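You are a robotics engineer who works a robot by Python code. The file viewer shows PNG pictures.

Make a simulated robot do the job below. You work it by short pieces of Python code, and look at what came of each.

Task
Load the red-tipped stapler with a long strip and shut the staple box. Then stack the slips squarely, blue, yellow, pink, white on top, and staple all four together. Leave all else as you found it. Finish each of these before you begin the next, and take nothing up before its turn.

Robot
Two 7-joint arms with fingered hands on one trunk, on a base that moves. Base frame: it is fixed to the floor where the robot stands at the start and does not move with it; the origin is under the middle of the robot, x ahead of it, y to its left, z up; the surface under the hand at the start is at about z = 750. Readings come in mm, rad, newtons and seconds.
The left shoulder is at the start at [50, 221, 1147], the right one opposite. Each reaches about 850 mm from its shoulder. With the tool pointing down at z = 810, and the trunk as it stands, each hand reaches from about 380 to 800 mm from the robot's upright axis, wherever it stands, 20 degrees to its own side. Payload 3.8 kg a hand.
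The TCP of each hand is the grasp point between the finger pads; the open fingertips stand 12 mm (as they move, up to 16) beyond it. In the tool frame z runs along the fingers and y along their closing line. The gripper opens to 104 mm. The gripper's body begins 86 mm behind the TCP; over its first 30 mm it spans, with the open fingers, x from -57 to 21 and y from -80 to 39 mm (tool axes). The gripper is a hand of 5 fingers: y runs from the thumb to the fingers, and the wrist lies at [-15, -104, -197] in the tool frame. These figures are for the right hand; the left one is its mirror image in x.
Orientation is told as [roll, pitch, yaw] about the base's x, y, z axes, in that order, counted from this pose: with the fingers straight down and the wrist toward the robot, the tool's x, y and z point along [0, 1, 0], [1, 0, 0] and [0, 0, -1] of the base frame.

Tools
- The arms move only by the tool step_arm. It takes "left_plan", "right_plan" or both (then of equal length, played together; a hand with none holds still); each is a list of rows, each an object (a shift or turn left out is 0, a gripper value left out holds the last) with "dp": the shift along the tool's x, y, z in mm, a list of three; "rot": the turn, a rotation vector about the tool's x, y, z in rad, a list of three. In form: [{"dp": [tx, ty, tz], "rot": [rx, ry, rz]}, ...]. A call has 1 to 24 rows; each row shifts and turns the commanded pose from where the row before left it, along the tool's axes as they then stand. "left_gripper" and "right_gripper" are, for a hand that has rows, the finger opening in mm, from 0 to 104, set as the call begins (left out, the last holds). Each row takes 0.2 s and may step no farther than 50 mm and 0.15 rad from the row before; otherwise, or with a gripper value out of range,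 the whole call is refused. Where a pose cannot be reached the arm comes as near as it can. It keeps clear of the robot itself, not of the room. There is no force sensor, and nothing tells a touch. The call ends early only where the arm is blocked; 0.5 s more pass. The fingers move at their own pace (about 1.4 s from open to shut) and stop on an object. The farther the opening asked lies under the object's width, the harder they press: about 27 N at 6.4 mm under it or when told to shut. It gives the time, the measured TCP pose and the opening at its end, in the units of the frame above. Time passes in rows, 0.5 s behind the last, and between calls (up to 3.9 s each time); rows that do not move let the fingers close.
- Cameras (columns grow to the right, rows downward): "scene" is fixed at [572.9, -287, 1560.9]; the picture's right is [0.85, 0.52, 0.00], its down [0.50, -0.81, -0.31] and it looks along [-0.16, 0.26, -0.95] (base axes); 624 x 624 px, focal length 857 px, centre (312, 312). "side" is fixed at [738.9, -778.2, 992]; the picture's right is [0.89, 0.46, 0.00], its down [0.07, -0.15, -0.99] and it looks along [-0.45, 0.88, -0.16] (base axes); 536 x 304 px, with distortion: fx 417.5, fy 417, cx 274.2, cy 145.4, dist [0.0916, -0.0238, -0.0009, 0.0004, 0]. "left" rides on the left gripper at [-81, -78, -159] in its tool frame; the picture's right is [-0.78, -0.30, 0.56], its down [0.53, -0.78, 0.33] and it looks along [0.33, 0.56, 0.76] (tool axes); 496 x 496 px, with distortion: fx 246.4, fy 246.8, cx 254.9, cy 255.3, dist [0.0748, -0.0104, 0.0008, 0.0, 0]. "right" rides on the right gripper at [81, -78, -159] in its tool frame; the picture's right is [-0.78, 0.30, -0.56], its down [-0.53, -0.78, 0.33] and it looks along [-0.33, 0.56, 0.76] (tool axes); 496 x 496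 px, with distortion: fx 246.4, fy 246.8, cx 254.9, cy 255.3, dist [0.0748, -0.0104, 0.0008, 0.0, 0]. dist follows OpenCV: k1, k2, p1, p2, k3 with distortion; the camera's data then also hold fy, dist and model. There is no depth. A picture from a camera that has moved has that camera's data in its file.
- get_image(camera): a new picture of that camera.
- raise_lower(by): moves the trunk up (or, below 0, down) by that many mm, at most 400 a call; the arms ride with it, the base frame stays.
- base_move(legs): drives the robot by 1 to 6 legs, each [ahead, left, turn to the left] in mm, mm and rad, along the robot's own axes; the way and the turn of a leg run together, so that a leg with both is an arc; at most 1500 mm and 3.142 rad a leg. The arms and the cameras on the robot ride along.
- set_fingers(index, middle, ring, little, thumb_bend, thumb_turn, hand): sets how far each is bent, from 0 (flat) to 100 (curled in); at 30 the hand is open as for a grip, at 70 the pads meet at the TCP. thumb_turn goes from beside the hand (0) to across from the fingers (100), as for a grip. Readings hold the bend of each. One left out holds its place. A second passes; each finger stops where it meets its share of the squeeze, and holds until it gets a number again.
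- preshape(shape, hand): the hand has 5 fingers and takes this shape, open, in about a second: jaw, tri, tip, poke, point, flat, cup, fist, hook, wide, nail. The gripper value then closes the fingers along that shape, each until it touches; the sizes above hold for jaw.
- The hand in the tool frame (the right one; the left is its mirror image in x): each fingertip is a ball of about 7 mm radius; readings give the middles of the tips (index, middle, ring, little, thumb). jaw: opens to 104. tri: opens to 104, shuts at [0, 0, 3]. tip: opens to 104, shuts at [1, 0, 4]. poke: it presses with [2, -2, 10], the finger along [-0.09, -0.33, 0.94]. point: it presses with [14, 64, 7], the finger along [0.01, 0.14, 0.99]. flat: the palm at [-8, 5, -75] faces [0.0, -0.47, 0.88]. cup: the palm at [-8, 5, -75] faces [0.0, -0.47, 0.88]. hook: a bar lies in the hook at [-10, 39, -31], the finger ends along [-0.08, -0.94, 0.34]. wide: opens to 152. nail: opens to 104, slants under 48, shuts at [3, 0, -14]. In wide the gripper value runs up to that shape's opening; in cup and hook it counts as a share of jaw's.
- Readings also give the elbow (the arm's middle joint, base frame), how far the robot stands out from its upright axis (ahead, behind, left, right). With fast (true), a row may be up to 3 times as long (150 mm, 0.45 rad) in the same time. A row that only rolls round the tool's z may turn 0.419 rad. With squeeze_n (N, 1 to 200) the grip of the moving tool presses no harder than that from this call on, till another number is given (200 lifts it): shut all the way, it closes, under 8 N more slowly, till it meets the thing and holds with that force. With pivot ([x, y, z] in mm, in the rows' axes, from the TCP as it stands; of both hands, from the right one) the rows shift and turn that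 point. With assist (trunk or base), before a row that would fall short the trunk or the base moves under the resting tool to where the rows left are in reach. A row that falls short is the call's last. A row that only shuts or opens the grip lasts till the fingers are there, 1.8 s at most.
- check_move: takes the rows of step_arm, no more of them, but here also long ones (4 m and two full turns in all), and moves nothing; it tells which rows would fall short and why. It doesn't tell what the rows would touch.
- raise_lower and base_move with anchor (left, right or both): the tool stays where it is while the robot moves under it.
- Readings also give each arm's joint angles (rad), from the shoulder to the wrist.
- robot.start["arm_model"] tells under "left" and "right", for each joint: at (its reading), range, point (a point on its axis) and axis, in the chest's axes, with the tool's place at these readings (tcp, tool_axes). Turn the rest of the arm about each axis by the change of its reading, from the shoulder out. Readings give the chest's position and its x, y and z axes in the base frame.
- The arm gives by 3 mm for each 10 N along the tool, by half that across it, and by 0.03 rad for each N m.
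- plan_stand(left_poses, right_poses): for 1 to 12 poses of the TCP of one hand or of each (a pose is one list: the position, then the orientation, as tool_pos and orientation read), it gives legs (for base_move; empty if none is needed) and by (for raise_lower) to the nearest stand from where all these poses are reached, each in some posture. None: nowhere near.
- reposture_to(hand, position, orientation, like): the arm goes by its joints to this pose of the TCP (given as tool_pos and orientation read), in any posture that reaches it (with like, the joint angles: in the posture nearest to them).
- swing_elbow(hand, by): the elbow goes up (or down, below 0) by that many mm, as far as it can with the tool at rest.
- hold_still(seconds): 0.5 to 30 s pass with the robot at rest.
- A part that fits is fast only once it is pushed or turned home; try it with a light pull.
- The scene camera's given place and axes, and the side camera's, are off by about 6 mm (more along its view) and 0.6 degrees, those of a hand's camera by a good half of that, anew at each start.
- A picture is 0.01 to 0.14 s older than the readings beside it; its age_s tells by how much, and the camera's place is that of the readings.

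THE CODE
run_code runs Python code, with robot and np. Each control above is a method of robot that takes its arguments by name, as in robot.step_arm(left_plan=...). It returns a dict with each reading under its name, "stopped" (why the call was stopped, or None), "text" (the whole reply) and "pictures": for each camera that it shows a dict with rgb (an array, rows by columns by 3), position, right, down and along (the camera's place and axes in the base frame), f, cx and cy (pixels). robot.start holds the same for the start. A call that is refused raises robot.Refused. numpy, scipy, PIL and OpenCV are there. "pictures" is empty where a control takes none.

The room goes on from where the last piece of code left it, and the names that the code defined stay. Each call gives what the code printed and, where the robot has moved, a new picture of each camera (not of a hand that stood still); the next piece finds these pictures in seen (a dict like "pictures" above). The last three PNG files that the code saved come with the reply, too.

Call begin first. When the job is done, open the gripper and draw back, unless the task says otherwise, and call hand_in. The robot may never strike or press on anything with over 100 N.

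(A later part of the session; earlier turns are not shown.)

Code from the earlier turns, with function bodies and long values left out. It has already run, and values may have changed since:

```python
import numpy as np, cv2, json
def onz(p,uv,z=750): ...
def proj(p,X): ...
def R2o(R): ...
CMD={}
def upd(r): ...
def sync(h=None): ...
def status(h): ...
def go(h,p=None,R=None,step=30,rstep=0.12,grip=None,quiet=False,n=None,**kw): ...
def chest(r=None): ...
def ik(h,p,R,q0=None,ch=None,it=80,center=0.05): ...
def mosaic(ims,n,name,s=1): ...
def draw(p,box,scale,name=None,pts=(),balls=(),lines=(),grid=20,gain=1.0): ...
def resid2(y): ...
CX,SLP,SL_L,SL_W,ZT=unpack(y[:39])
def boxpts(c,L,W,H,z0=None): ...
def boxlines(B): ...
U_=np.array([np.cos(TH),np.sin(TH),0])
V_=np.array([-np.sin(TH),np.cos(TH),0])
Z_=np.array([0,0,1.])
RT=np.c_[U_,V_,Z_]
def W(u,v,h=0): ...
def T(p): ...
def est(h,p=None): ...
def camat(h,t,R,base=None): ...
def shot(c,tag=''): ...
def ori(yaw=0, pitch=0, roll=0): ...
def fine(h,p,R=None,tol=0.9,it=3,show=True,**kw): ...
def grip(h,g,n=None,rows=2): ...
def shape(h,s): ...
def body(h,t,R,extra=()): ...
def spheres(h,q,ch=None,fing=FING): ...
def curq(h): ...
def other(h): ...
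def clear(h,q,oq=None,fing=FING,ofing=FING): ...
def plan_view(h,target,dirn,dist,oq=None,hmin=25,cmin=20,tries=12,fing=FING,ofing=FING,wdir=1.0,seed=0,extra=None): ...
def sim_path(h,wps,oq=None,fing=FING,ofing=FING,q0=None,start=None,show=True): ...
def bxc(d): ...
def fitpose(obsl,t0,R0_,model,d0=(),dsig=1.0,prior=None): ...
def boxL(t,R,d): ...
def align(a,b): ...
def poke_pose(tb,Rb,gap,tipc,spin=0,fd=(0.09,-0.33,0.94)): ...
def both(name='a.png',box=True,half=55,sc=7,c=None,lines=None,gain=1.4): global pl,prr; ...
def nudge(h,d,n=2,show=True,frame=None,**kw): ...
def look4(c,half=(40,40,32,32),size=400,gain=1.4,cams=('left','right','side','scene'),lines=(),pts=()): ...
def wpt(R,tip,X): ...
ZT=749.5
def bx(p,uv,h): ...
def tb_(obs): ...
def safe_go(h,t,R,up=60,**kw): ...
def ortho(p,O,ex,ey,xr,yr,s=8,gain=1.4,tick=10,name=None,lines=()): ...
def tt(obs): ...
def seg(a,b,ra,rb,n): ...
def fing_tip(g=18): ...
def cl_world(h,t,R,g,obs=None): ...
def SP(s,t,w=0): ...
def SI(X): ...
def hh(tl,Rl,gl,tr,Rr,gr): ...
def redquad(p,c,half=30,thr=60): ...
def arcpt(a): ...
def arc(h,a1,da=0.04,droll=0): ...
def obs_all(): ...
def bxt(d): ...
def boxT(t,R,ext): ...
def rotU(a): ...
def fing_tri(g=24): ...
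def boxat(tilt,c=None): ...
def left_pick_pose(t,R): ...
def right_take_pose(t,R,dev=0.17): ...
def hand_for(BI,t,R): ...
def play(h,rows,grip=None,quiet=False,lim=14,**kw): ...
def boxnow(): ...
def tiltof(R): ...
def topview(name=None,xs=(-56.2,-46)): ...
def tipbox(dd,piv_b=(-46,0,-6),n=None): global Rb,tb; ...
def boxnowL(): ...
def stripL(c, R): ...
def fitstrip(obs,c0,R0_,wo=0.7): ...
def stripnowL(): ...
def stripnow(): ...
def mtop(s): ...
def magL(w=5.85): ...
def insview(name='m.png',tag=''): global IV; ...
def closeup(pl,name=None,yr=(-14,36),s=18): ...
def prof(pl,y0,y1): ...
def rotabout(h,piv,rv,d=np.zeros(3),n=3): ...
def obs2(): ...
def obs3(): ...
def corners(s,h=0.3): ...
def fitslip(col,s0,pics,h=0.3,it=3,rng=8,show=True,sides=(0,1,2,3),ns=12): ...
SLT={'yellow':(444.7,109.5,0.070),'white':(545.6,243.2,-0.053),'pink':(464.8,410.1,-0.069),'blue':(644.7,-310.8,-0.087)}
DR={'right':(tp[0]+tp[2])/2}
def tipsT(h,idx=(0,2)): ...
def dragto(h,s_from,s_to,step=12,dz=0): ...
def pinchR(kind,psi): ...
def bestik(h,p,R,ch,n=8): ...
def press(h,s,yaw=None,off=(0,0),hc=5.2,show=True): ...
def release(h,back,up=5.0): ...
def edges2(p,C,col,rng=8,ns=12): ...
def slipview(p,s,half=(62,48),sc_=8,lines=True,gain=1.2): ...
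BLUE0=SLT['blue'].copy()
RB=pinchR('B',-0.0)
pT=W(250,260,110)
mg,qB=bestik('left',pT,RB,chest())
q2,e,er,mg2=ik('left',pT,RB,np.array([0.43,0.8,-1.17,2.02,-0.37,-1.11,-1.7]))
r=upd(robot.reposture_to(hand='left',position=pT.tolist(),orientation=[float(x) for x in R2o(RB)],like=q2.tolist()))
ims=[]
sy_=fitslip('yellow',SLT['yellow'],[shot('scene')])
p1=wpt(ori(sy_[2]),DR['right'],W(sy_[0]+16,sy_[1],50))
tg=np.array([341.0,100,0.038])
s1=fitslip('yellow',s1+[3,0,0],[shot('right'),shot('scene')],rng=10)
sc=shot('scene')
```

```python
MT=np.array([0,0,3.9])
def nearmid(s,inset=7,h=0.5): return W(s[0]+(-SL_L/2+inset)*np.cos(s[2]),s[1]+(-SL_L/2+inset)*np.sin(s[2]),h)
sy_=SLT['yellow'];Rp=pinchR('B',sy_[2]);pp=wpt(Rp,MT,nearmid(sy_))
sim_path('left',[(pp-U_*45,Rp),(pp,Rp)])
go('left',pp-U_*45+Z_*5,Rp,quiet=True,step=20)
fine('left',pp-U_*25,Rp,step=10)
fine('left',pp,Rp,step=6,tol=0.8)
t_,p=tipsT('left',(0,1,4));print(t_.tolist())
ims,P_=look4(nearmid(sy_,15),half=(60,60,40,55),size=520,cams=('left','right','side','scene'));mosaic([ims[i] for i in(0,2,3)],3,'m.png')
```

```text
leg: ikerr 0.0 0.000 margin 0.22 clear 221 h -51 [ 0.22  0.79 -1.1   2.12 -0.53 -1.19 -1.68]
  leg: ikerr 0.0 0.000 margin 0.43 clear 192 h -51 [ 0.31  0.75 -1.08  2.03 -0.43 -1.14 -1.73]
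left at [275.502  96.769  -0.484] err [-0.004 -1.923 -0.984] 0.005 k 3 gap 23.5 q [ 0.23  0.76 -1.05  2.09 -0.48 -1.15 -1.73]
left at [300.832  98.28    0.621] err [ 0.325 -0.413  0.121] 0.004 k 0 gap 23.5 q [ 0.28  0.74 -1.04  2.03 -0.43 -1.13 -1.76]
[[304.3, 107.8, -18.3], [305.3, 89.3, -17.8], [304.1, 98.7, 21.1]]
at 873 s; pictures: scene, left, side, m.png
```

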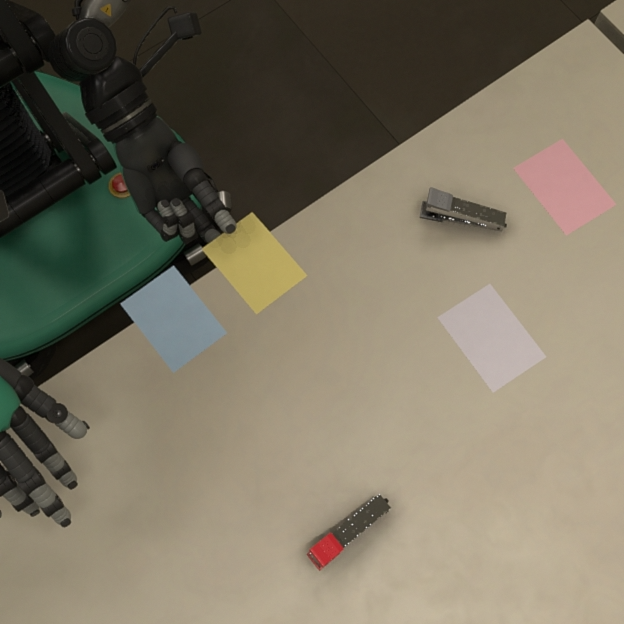

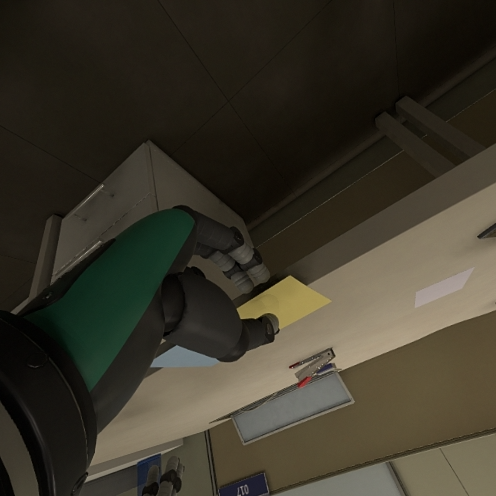

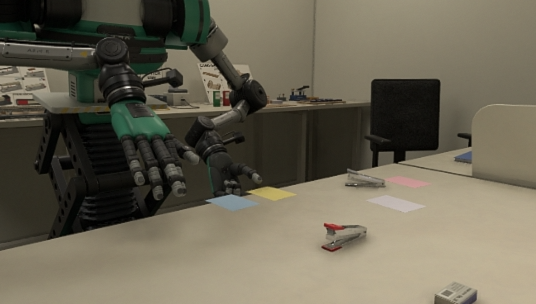

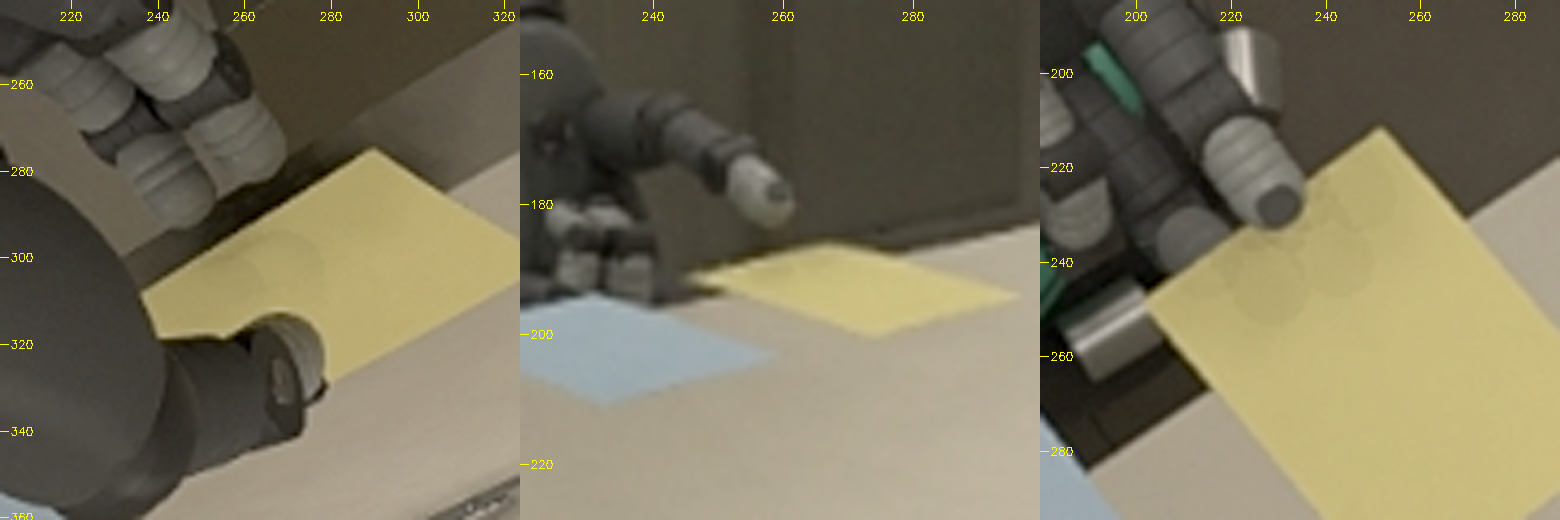

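```python
def sideview(c,half=(45,25),sc_=8):
    sd=shot('side');uv=np.round(proj(sd,c));return draw(sd,(uv[0]-half[0],uv[1]-half[1],uv[0]+half[0],uv[1]+half[1]),sc_,gain=1.3)
def leftview(half=60,sc_=4):
    p=shot('left');return draw(p,(275-half,300-half,275+half,300+half),sc_,gain=1.4)
cY=W(sy_[0],sy_[1],0)
grip('left',8,4,rows=6);a=sideview(cY);a2=leftview(50)
grip('left',0,4,rows=6);b=sideview(cY);b2=leftview(50)
t_,p=tipsT('left',(0,1,4));print(t_.tolist())
s1=fitslip('yellow',sy_,[shot('scene')])
mosaic([a,a2,b,b2],2,'m.png')
```

```text
left gap 8.2 tips [[-7.8, 11.7, 4.9], [9.4, 10.7, 4.4], [24.6, -7.3, -56.1], [36.0, -8.3, -61.7], [0.5, -12.0, 2.8]] bend [67.0, 67.0, 95.0, 96.0, 67.0, 100.0]
left gap 0.0 tips [[-10.0, 1.2, 4.4], [9.4, 3.1, 5.1], [25.3, -6.0, -62.2], [35.8, -6.8, -66.5], [-0.2, -7.7, 5.2]] bend [70.0, 71.0, 100.0, 100.0, 70.0, 100.0]
[[304.9, 108.6, -0.7], [306.5, 89.3, -2.6], [306.2, 98.9, 8.2]]
yellow u 341.7 v 100.9 yaw 0.0520 n [2, 0, 13, 9] side res [-2.86, None, -0.04, -0.18] rms 1.33
at 877 s; pictures: scene, left, side, m.png
```

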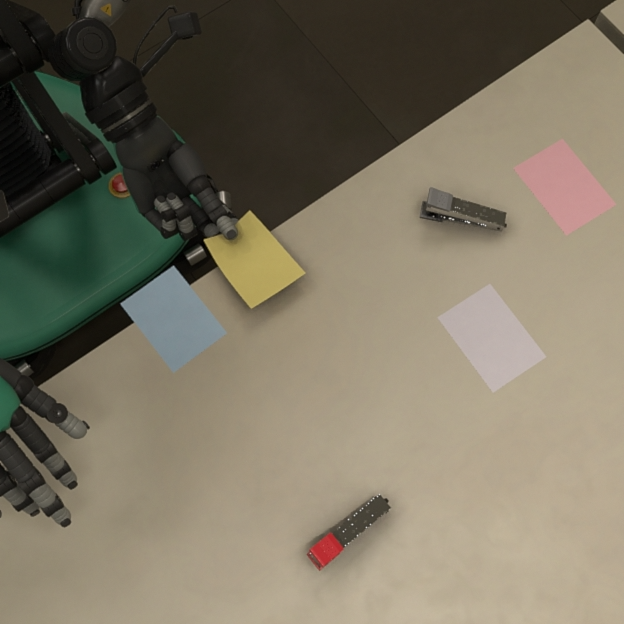

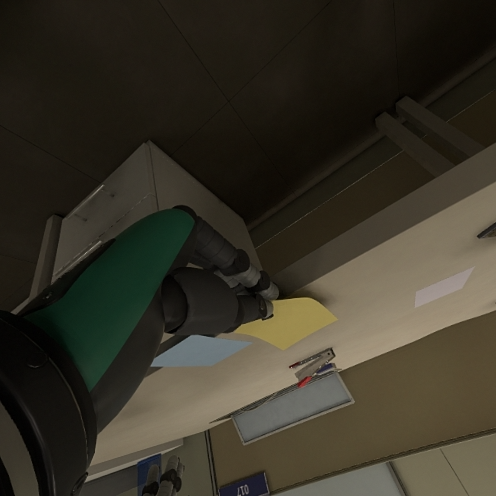

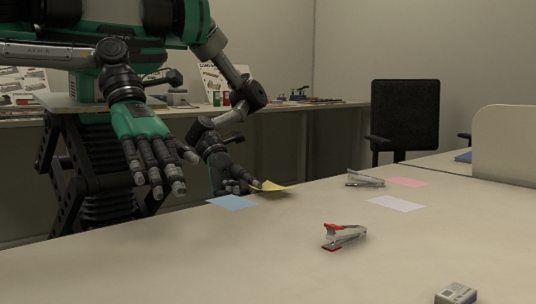

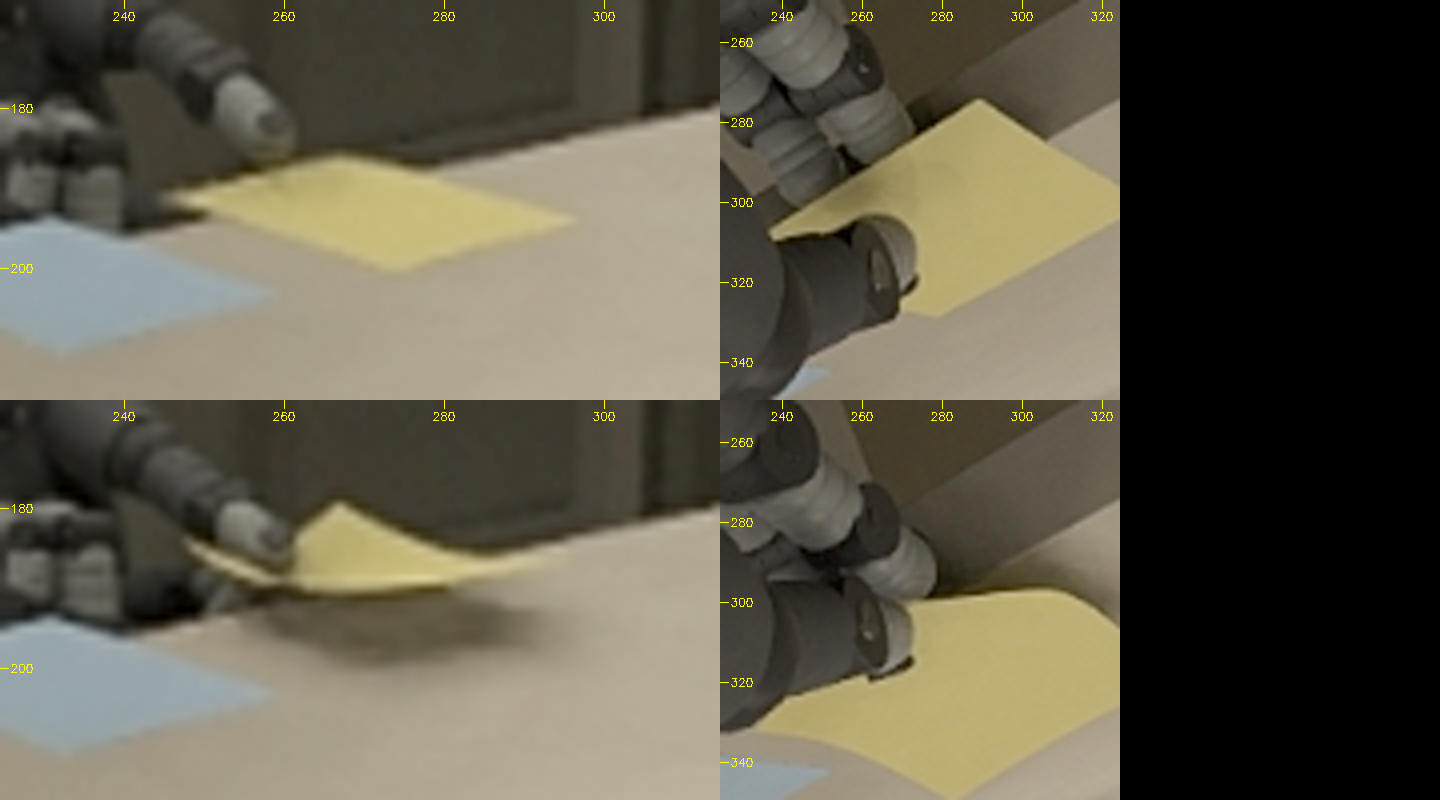

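```python
def offs(s,d,dv=0): return np.array([s[0]+d*np.cos(s[2])-dv*np.sin(s[2]),s[1]+d*np.sin(s[2])+dv*np.cos(s[2]),s[2]])
tgt=offs(BLUE0,-15.5)
go('left',CMD['left'][0]+Z_*7,quiet=True,step=3)
Rp=pinchR('B',tgt[2]);pp=wpt(Rp,MT,nearmid(tgt,7,0.8))
go('left',CMD['left'][0]-U_*(T(CMD['left'][0])[0]-T(pp)[0]),quiet=True,step=4)
fine('left',pp+Z_*7,Rp,step=10)
fine('left',pp,Rp,step=3,tol=0.7)
a=sideview(W(335,0,0));sc=shot('scene');fitslip('blue',BLUE0,[sc])
mosaic([a,leftview(50),slipview(sc,tgt,sc_=5)],3,'m.png')
```

```text
left at [286.226   0.282   7.46 ] err [-0.348  0.317 -0.34 ] 0.003 k 3 gap 0.0 q [ 0.32  0.45 -1.14  1.94 -0.53 -1.29 -1.83]
left at [286.371  -0.651   0.57 ] err [-0.203 -0.616 -0.23 ] 0.003 k 2 gap 0.0 q [ 0.32  0.45 -1.14  1.92 -0.55 -1.28 -1.81]
blue u 347.3 v 0.7 yaw 0.0133 n [3, 4, 5, 0] side res [-0.61, -0.0, -0.37, None] rms 1.33
at 886 s; pictures: scene, left, side
```

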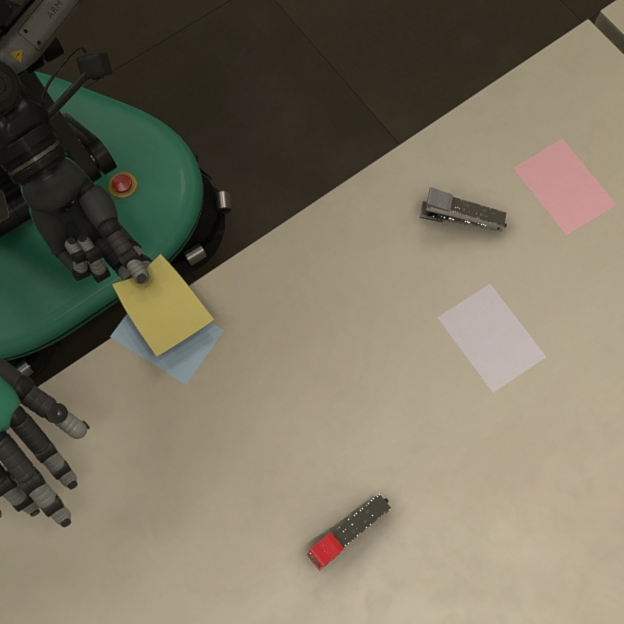

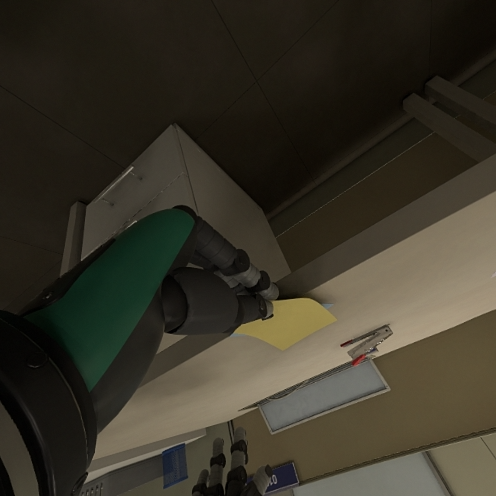

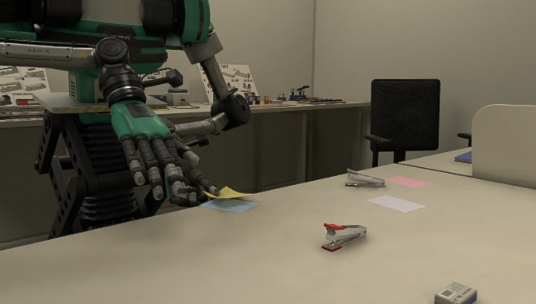

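```python
go('left',CMD['left'][0]-U_*6+Z_*2,quiet=True,step=4)
go('left',CMD['left'][0]+V_*90,quiet=True,step=12)
go('left',CMD['left'][0]+V_*50+U_*24,quiet=True,step=12)
sc=shot('scene')
cs_=[T(onz(sc,uv,ZT)) for uv in[(110,336),(186,383),(224,329)]];print(np.round(cs_,1))
e=cs_[1]-cs_[0];a=np.arctan2(e[1],e[0]);c=(cs_[0]+cs_[2])/2
sb=fitslip('blue',(c[0],c[1],a),[sc])
mosaic([slipview(sc,sb,half=(65,65),sc_=5),sideview(W(340,70,0),half=(70,30),sc_=5)],2,'m.png')
```

```text
[[323.4 -58.1   0. ]
 [407.2 -24.2   0. ]
 [384.   36.2  -0. ]]
blue u 354.0 v -11.6 yaw 0.3730 n [12, 12, 13, 16] side res [-0.01, 0.06, -0.05, 0.06] rms 0.11
at 891 s; pictures: scene, left, side, m.png
```

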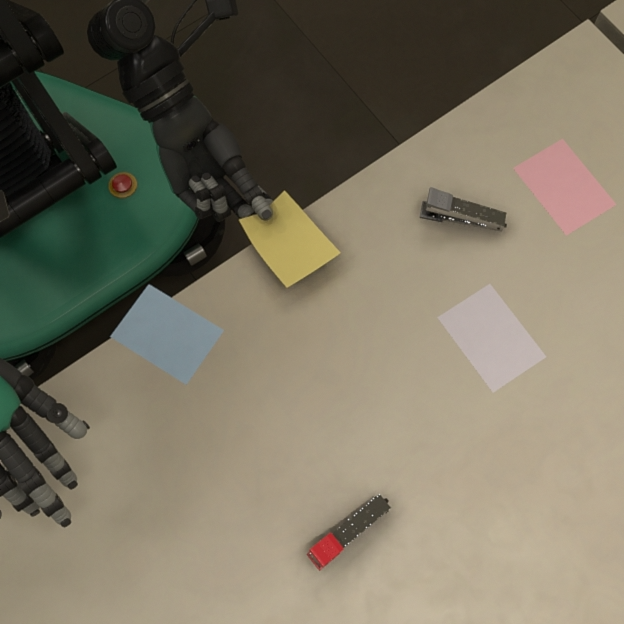

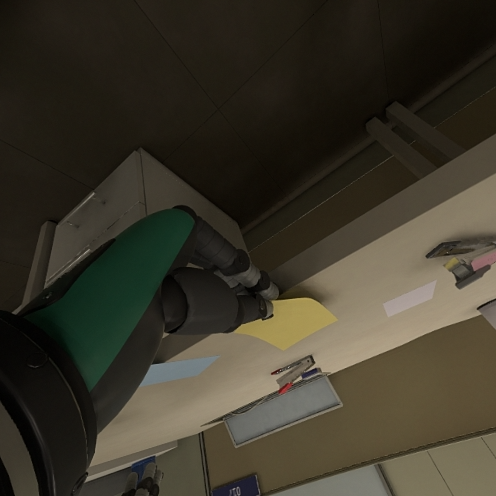

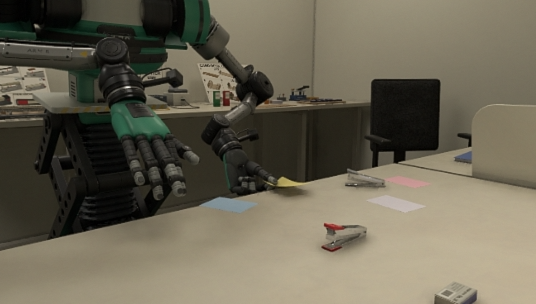

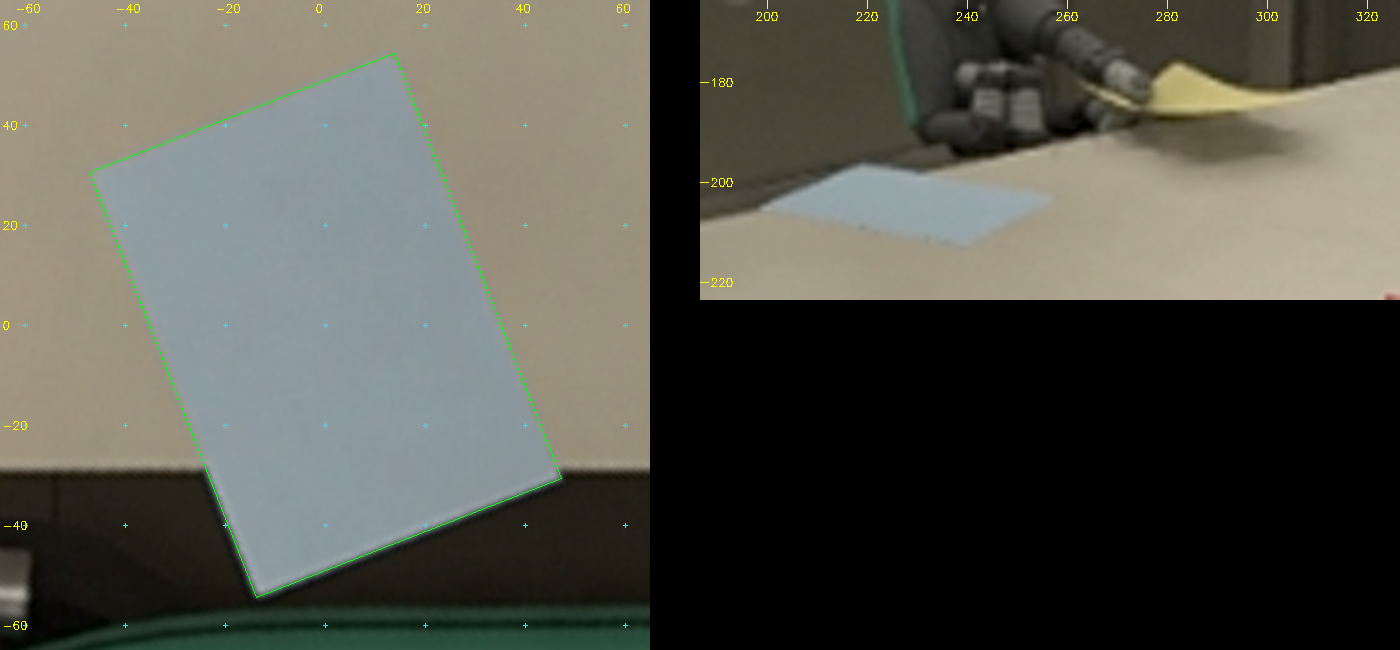

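```python
R_=ori(0.37);p1=wpt(R_,DR['right'],W(sb[0]+15,sb[1]+5,45))
q,res=sim_path('right',[(p1,R_),(p1-Z_*38,R_),(wpt(ori(),DR['right'],W(366,-10,7)),ori())])
assert res[:,3].min()>15
press('right',sb,off=(15,5.5))
tg=np.array([347.5,-10,0.0])
dragto('right',sb,tg,step=3)
s1=fitslip('blue',tg,[shot('scene')],rng=8)
dragto('right',s1,tg+[4.5,0,0],step=1.5)
s1=fitslip('blue',tg+[3,0,0],[shot('scene')],rng=8)
release('right',-U_*1.3)
go('right',CMD['right'][0]+Z_*35,quiet=True,step=8)
go('right',wpt(ori(),DR['right'],W(440,-170,70)),ori(),quiet=True,step=25)
sc=shot('scene');BLUE0=fitslip('blue',s1,[sc])
```

```text
leg: ikerr 0.0 0.000 margin 0.56 clear 85 h 26 [ 1.02  0.53 -1.36  1.94  0.42 -1.27  1.04]
  leg: ikerr 0.0 0.000 margin 0.61 clear 64 h -12 [ 0.93  0.51 -1.36  1.86  0.34 -1.2   1.02]
  leg: ikerr 0.0 0.000 margin 0.50 clear 48 h -12 [ 0.83  0.3  -1.29  1.77  0.12 -1.5   1.3 ]
pressed [[363.8, 12.4, 7.1], [377.2, -21.1, 8.0]] [[8.0, 77.3, -6.4], [-28.1, 77.5, -7.4]]
blue u 350.1 v -8.3 yaw -0.0306 n [7, 10, 8, 0] side res [0.05, -0.01, -0.04, None] rms 0.09
blue u 352.0 v -10.8 yaw -0.0041 n [7, 10, 9, 0] side res [0.01, 0.02, -0.02, None] rms 0.10
eased [[368.4, 7.7, 8.1], [368.2, -28.5, 7.0]] [[8.0, 78.8, -8.5], [-28.1, 77.5, -7.4]]
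blue u 348.9 v -12.2 yaw -0.0045 n [13, 12, 13, 16] side res [-0.01, -0.03, -0.03, -0.04] rms 0.11
at 908 s; pictures: scene, right, left, side
```

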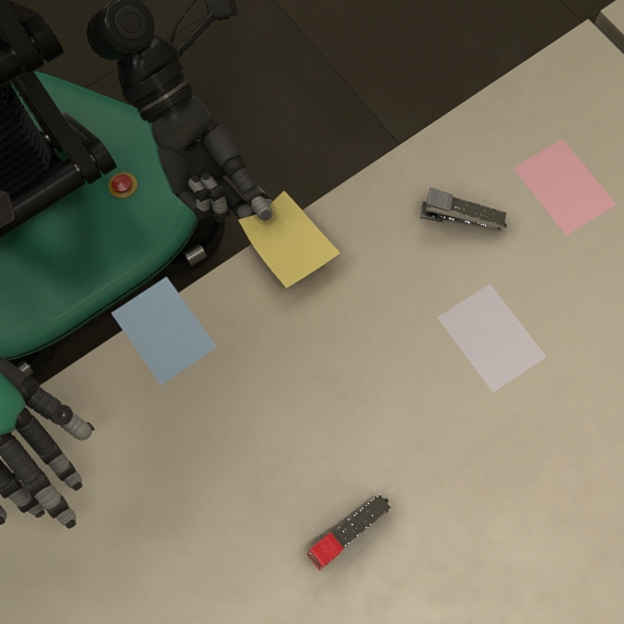

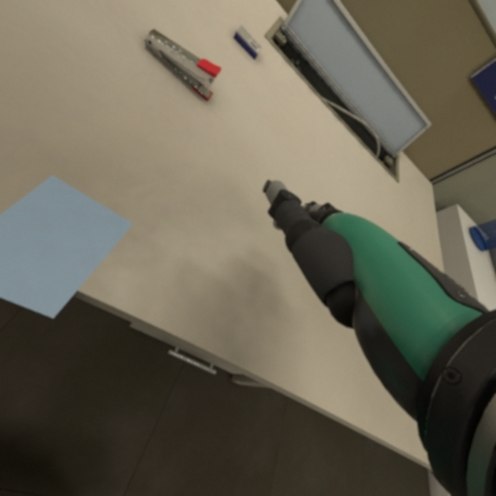

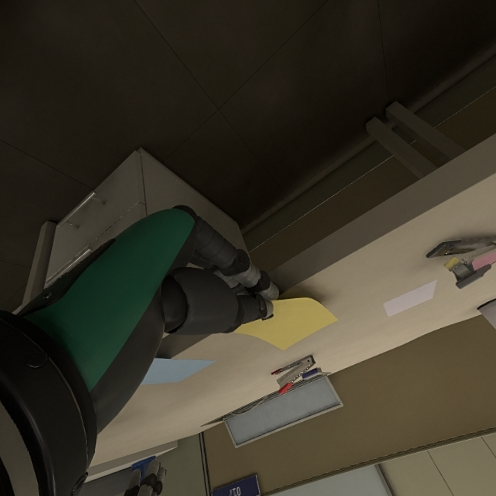

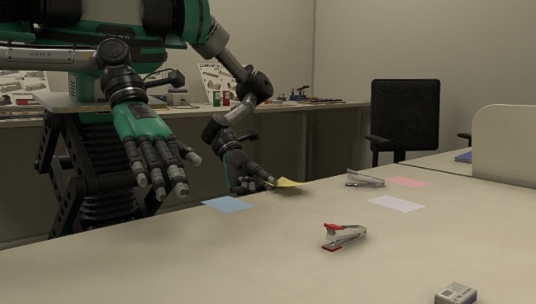

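```python
def bring(tgt,inset=7,h=1.5,back=10):
    Rp=pinchR('B',tgt[2]);pp=wpt(Rp,MT,nearmid(tgt,inset,h));pb=pp-U_*back
    p0=CMD['left'][0];t0=T(p0);tb_=T(pb)
    go('left',W(t0[0],min(t0[1],tb_[1]+135),max(t0[2],9)),Rp,quiet=True,step=14)
    go('left',W(tb_[0],tb_[1]+100,9),Rp,quiet=True,step=10)
    fine('left',pb+Z_*6,Rp,step=12,show=False)
    fine('left',pb,Rp,step=3,show=False)
    fine('left',pp-U_*2,Rp,step=3,tol=0.7)
    return pp,Rp
tgt=offs(BLUE0,-16)
pp,Rp=bring(tgt)
t_,p=tipsT('left',(0,1,4));print(t_.tolist())
sc=shot('scene');fitslip('blue',BLUE0,[sc],sides=(0,1,2))
mosaic([sideview(W(335,-12,0)),slipview(sc,tgt,sc_=5)],2,'m.png')
```

```text
left at [288.504 -10.807   1.187] err [ 0.181  1.095 -0.313] 0.003 k 3 gap 0.0 q [ 0.33  0.44 -1.15  1.91 -0.53 -1.25 -1.83]
[[292.9, -0.8, -0.0], [293.6, -20.2, -1.9], [293.7, -10.6, 8.9]]
blue u 349.0 v -12.0 yaw -0.0049 n [6, 12, 5, 0] side res [-0.02, 0.01, -0.04, None] rms 0.13
at 919 s; pictures: scene, left, side, m.png
```

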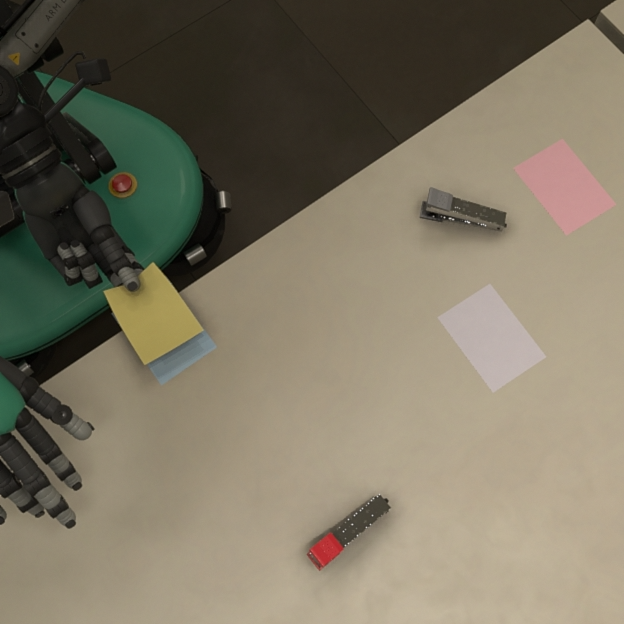

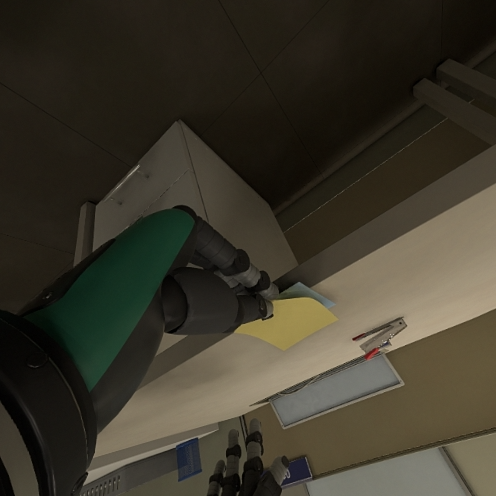

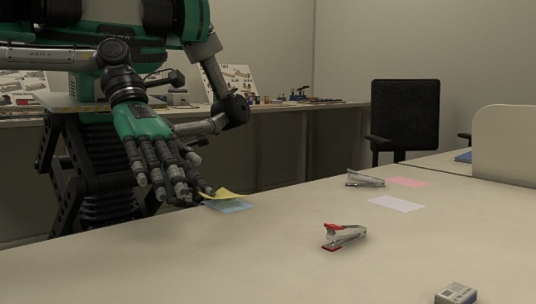

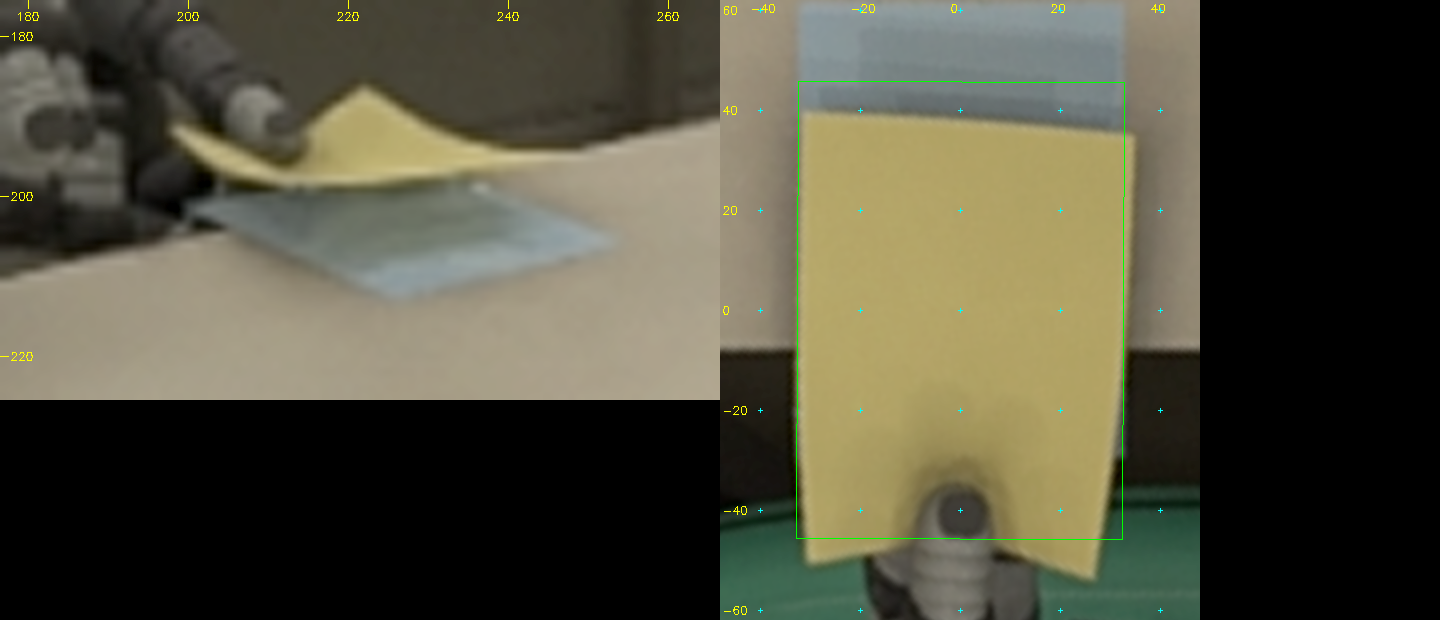

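```python
nudge('left',U_*1.3-V_*0.6)
grip('left',3.2,2,rows=6)
sc=shot('scene');fitslip('blue',BLUE0,[sc],sides=(0,1,2));s1=fitslip('yellow',tgt,[sc])
mosaic([sideview(W(335,-12,0)),slipview(sc,tgt,sc_=5),leftview(50)],3,'m.png')
```

```text
cmd [ 1.3 -0.6  0. ] est [ 2.1 -1.8 -0.5] fk [ 2.4 -1.4  0.3] q [ 0.335  0.433 -1.15   1.901 -0.527 -1.25  -1.836] chest [-157.4, 10.8, 1155.0]
left gap 4.4 tips [[-9.2, 9.2, 3.9], [7.0, 8.4, 4.5], [25.6, -6.7, -55.3], [35.9, -8.6, -61.6], [-0.1, -9.7, 3.4]] bend [68.0, 68.0, 95.0, 96.0, 68.0, 100.0]
blue u 348.5 v -13.0 yaw 0.0151 n [4, 12, 13, 0] side res [1.1, 0.02, -0.0, None] rms 0.79
yellow u 331.8 v -19.1 yaw -0.1724 n [13, 12, 14, 10] side res [0.02, 0.49, -0.1, 1.23] rms 0.85
at 922 s; pictures: scene, left, side
```

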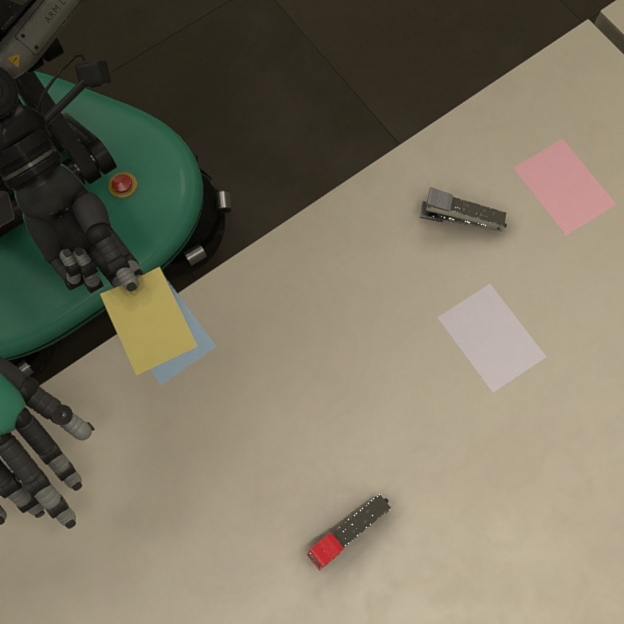

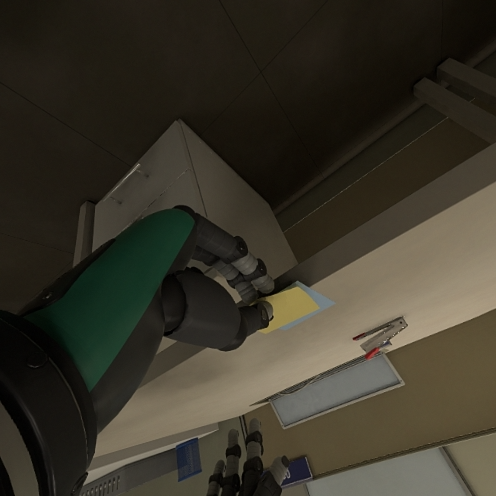

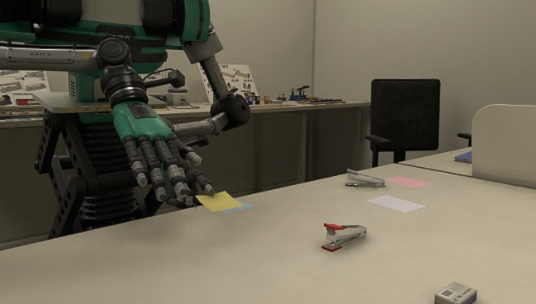

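```python
def trio(c,s,name='m.png'):
    sc=shot('scene');a=sideview(c,half=(40,25),sc_=7);b=slipview(sc,s,half=(70,55),sc_=5);l=leftview(55,5)
    mosaic([a,b,l],3,name);return sc
sc=trio(W(335,-12,0),tgt)
```

```text
at 922 s; pictures: m.png
```

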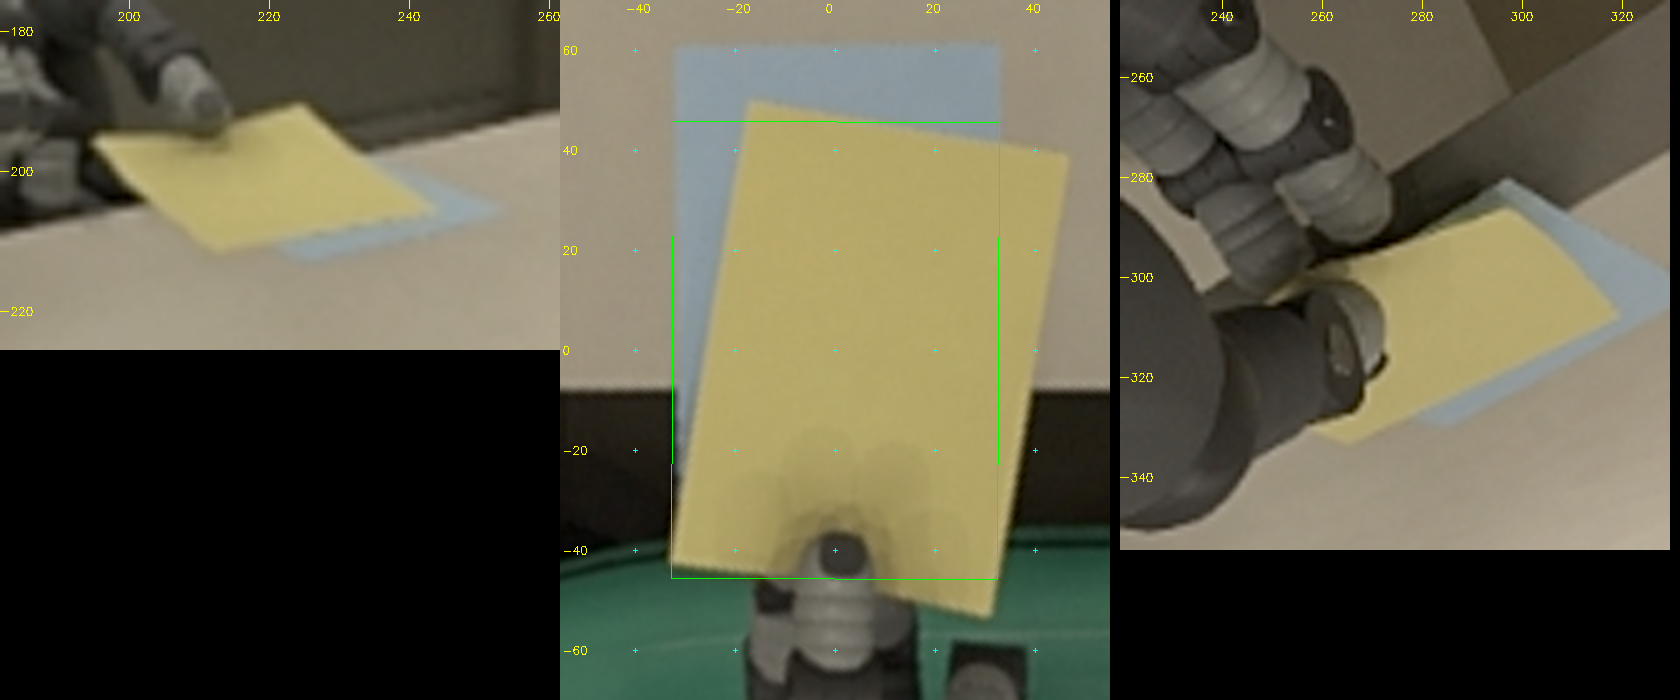

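```python
p0=shot('left');a0=sideview(W(320,-12,0),half=(32,18),sc_=11)
grip('left',9,2,rows=8)
p1=shot('left');a1=sideview(W(320,-12,0),half=(32,18),sc_=11)
sc=shot('scene');s1=fitslip('yellow',s1,[sc])
mosaic([draw(p0,(235,265,330,340),7,gain=1.6),a0,draw(p1,(235,265,330,340),7,gain=1.6),a1],2,'m.png')
```

```text
left gap 6.3 tips [[-8.8, 11.2, 4.1], [8.0, 11.6, 4.4], [25.6, -6.7, -55.3], [35.9, -8.6, -61.6], [-0.3, -13.2, 3.1]] bend [66.0, 67.0, 95.0, 96.0, 67.0, 100.0]
yellow u 331.8 v -19.1 yaw -0.1717 n [13, 12, 13, 10] side res [-0.02, 0.5, -0.1, 1.27] rms 0.71
at 924 s; pictures: scene, side, m.png
```

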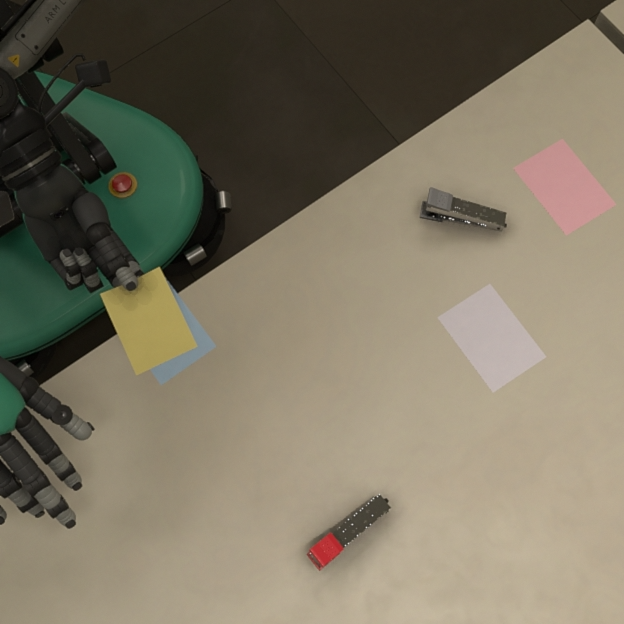

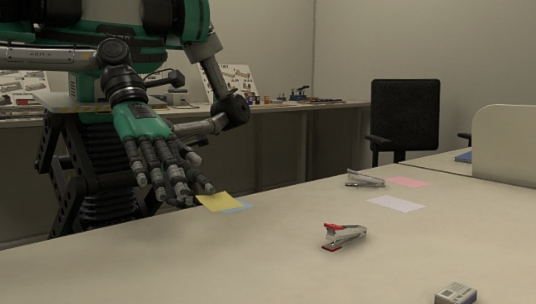

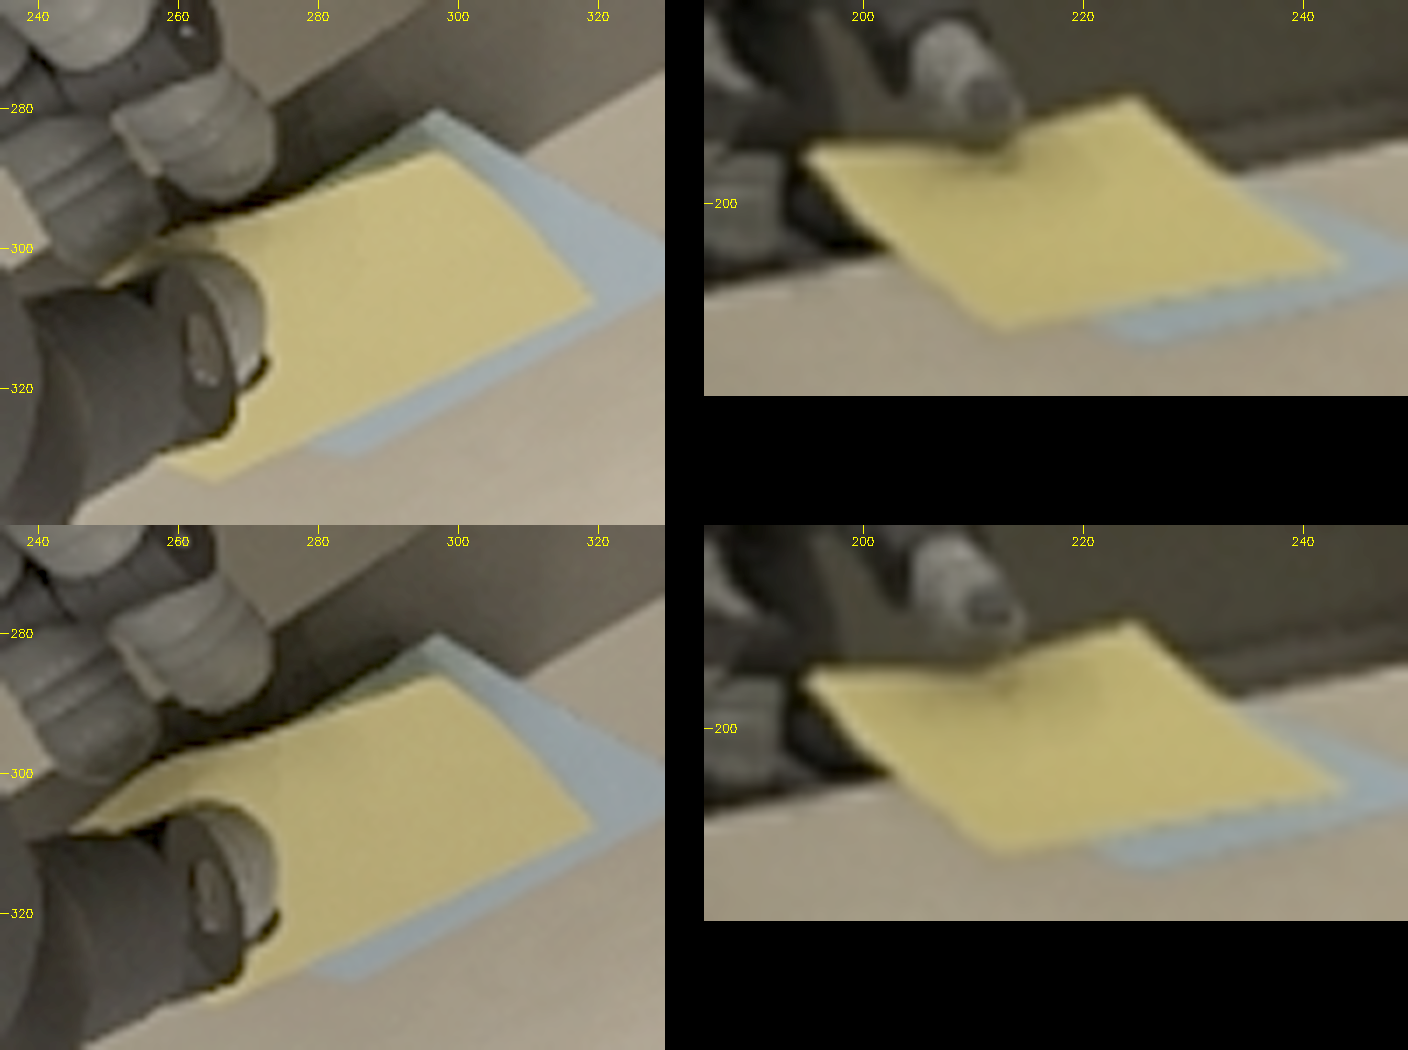

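```python
grip('left',20,200,rows=3)
go('left',CMD['left'][0]-U_*35,quiet=True,step=6)
upd(robot.hold_still(seconds=15))
sc=shot('scene');sd=shot('side');pl=shot('left');pr=shot('right');YP=dict(sc=sc,sd=sd,pl=pl)
mosaic([draw(sc,(90,255,230,395),5,gain=1.2),draw(sd,(185,180,265,220),9,gain=1.2,grid=10),draw(pl,(220,250,340,340),6,gain=1.5)],2,'m.png')
```

```text
left gap 17.2 tips [[-8.9, 17.1, 4.2], [8.1, 16.7, 4.5], [25.6, -6.7, -55.3], [35.9, -8.6, -61.6], [0.1, -17.1, 3.2]] bend [62.0, 62.0, 95.0, 96.0, 64.0, 100.0]
at 941 s; pictures: scene, left, side, m.png
```

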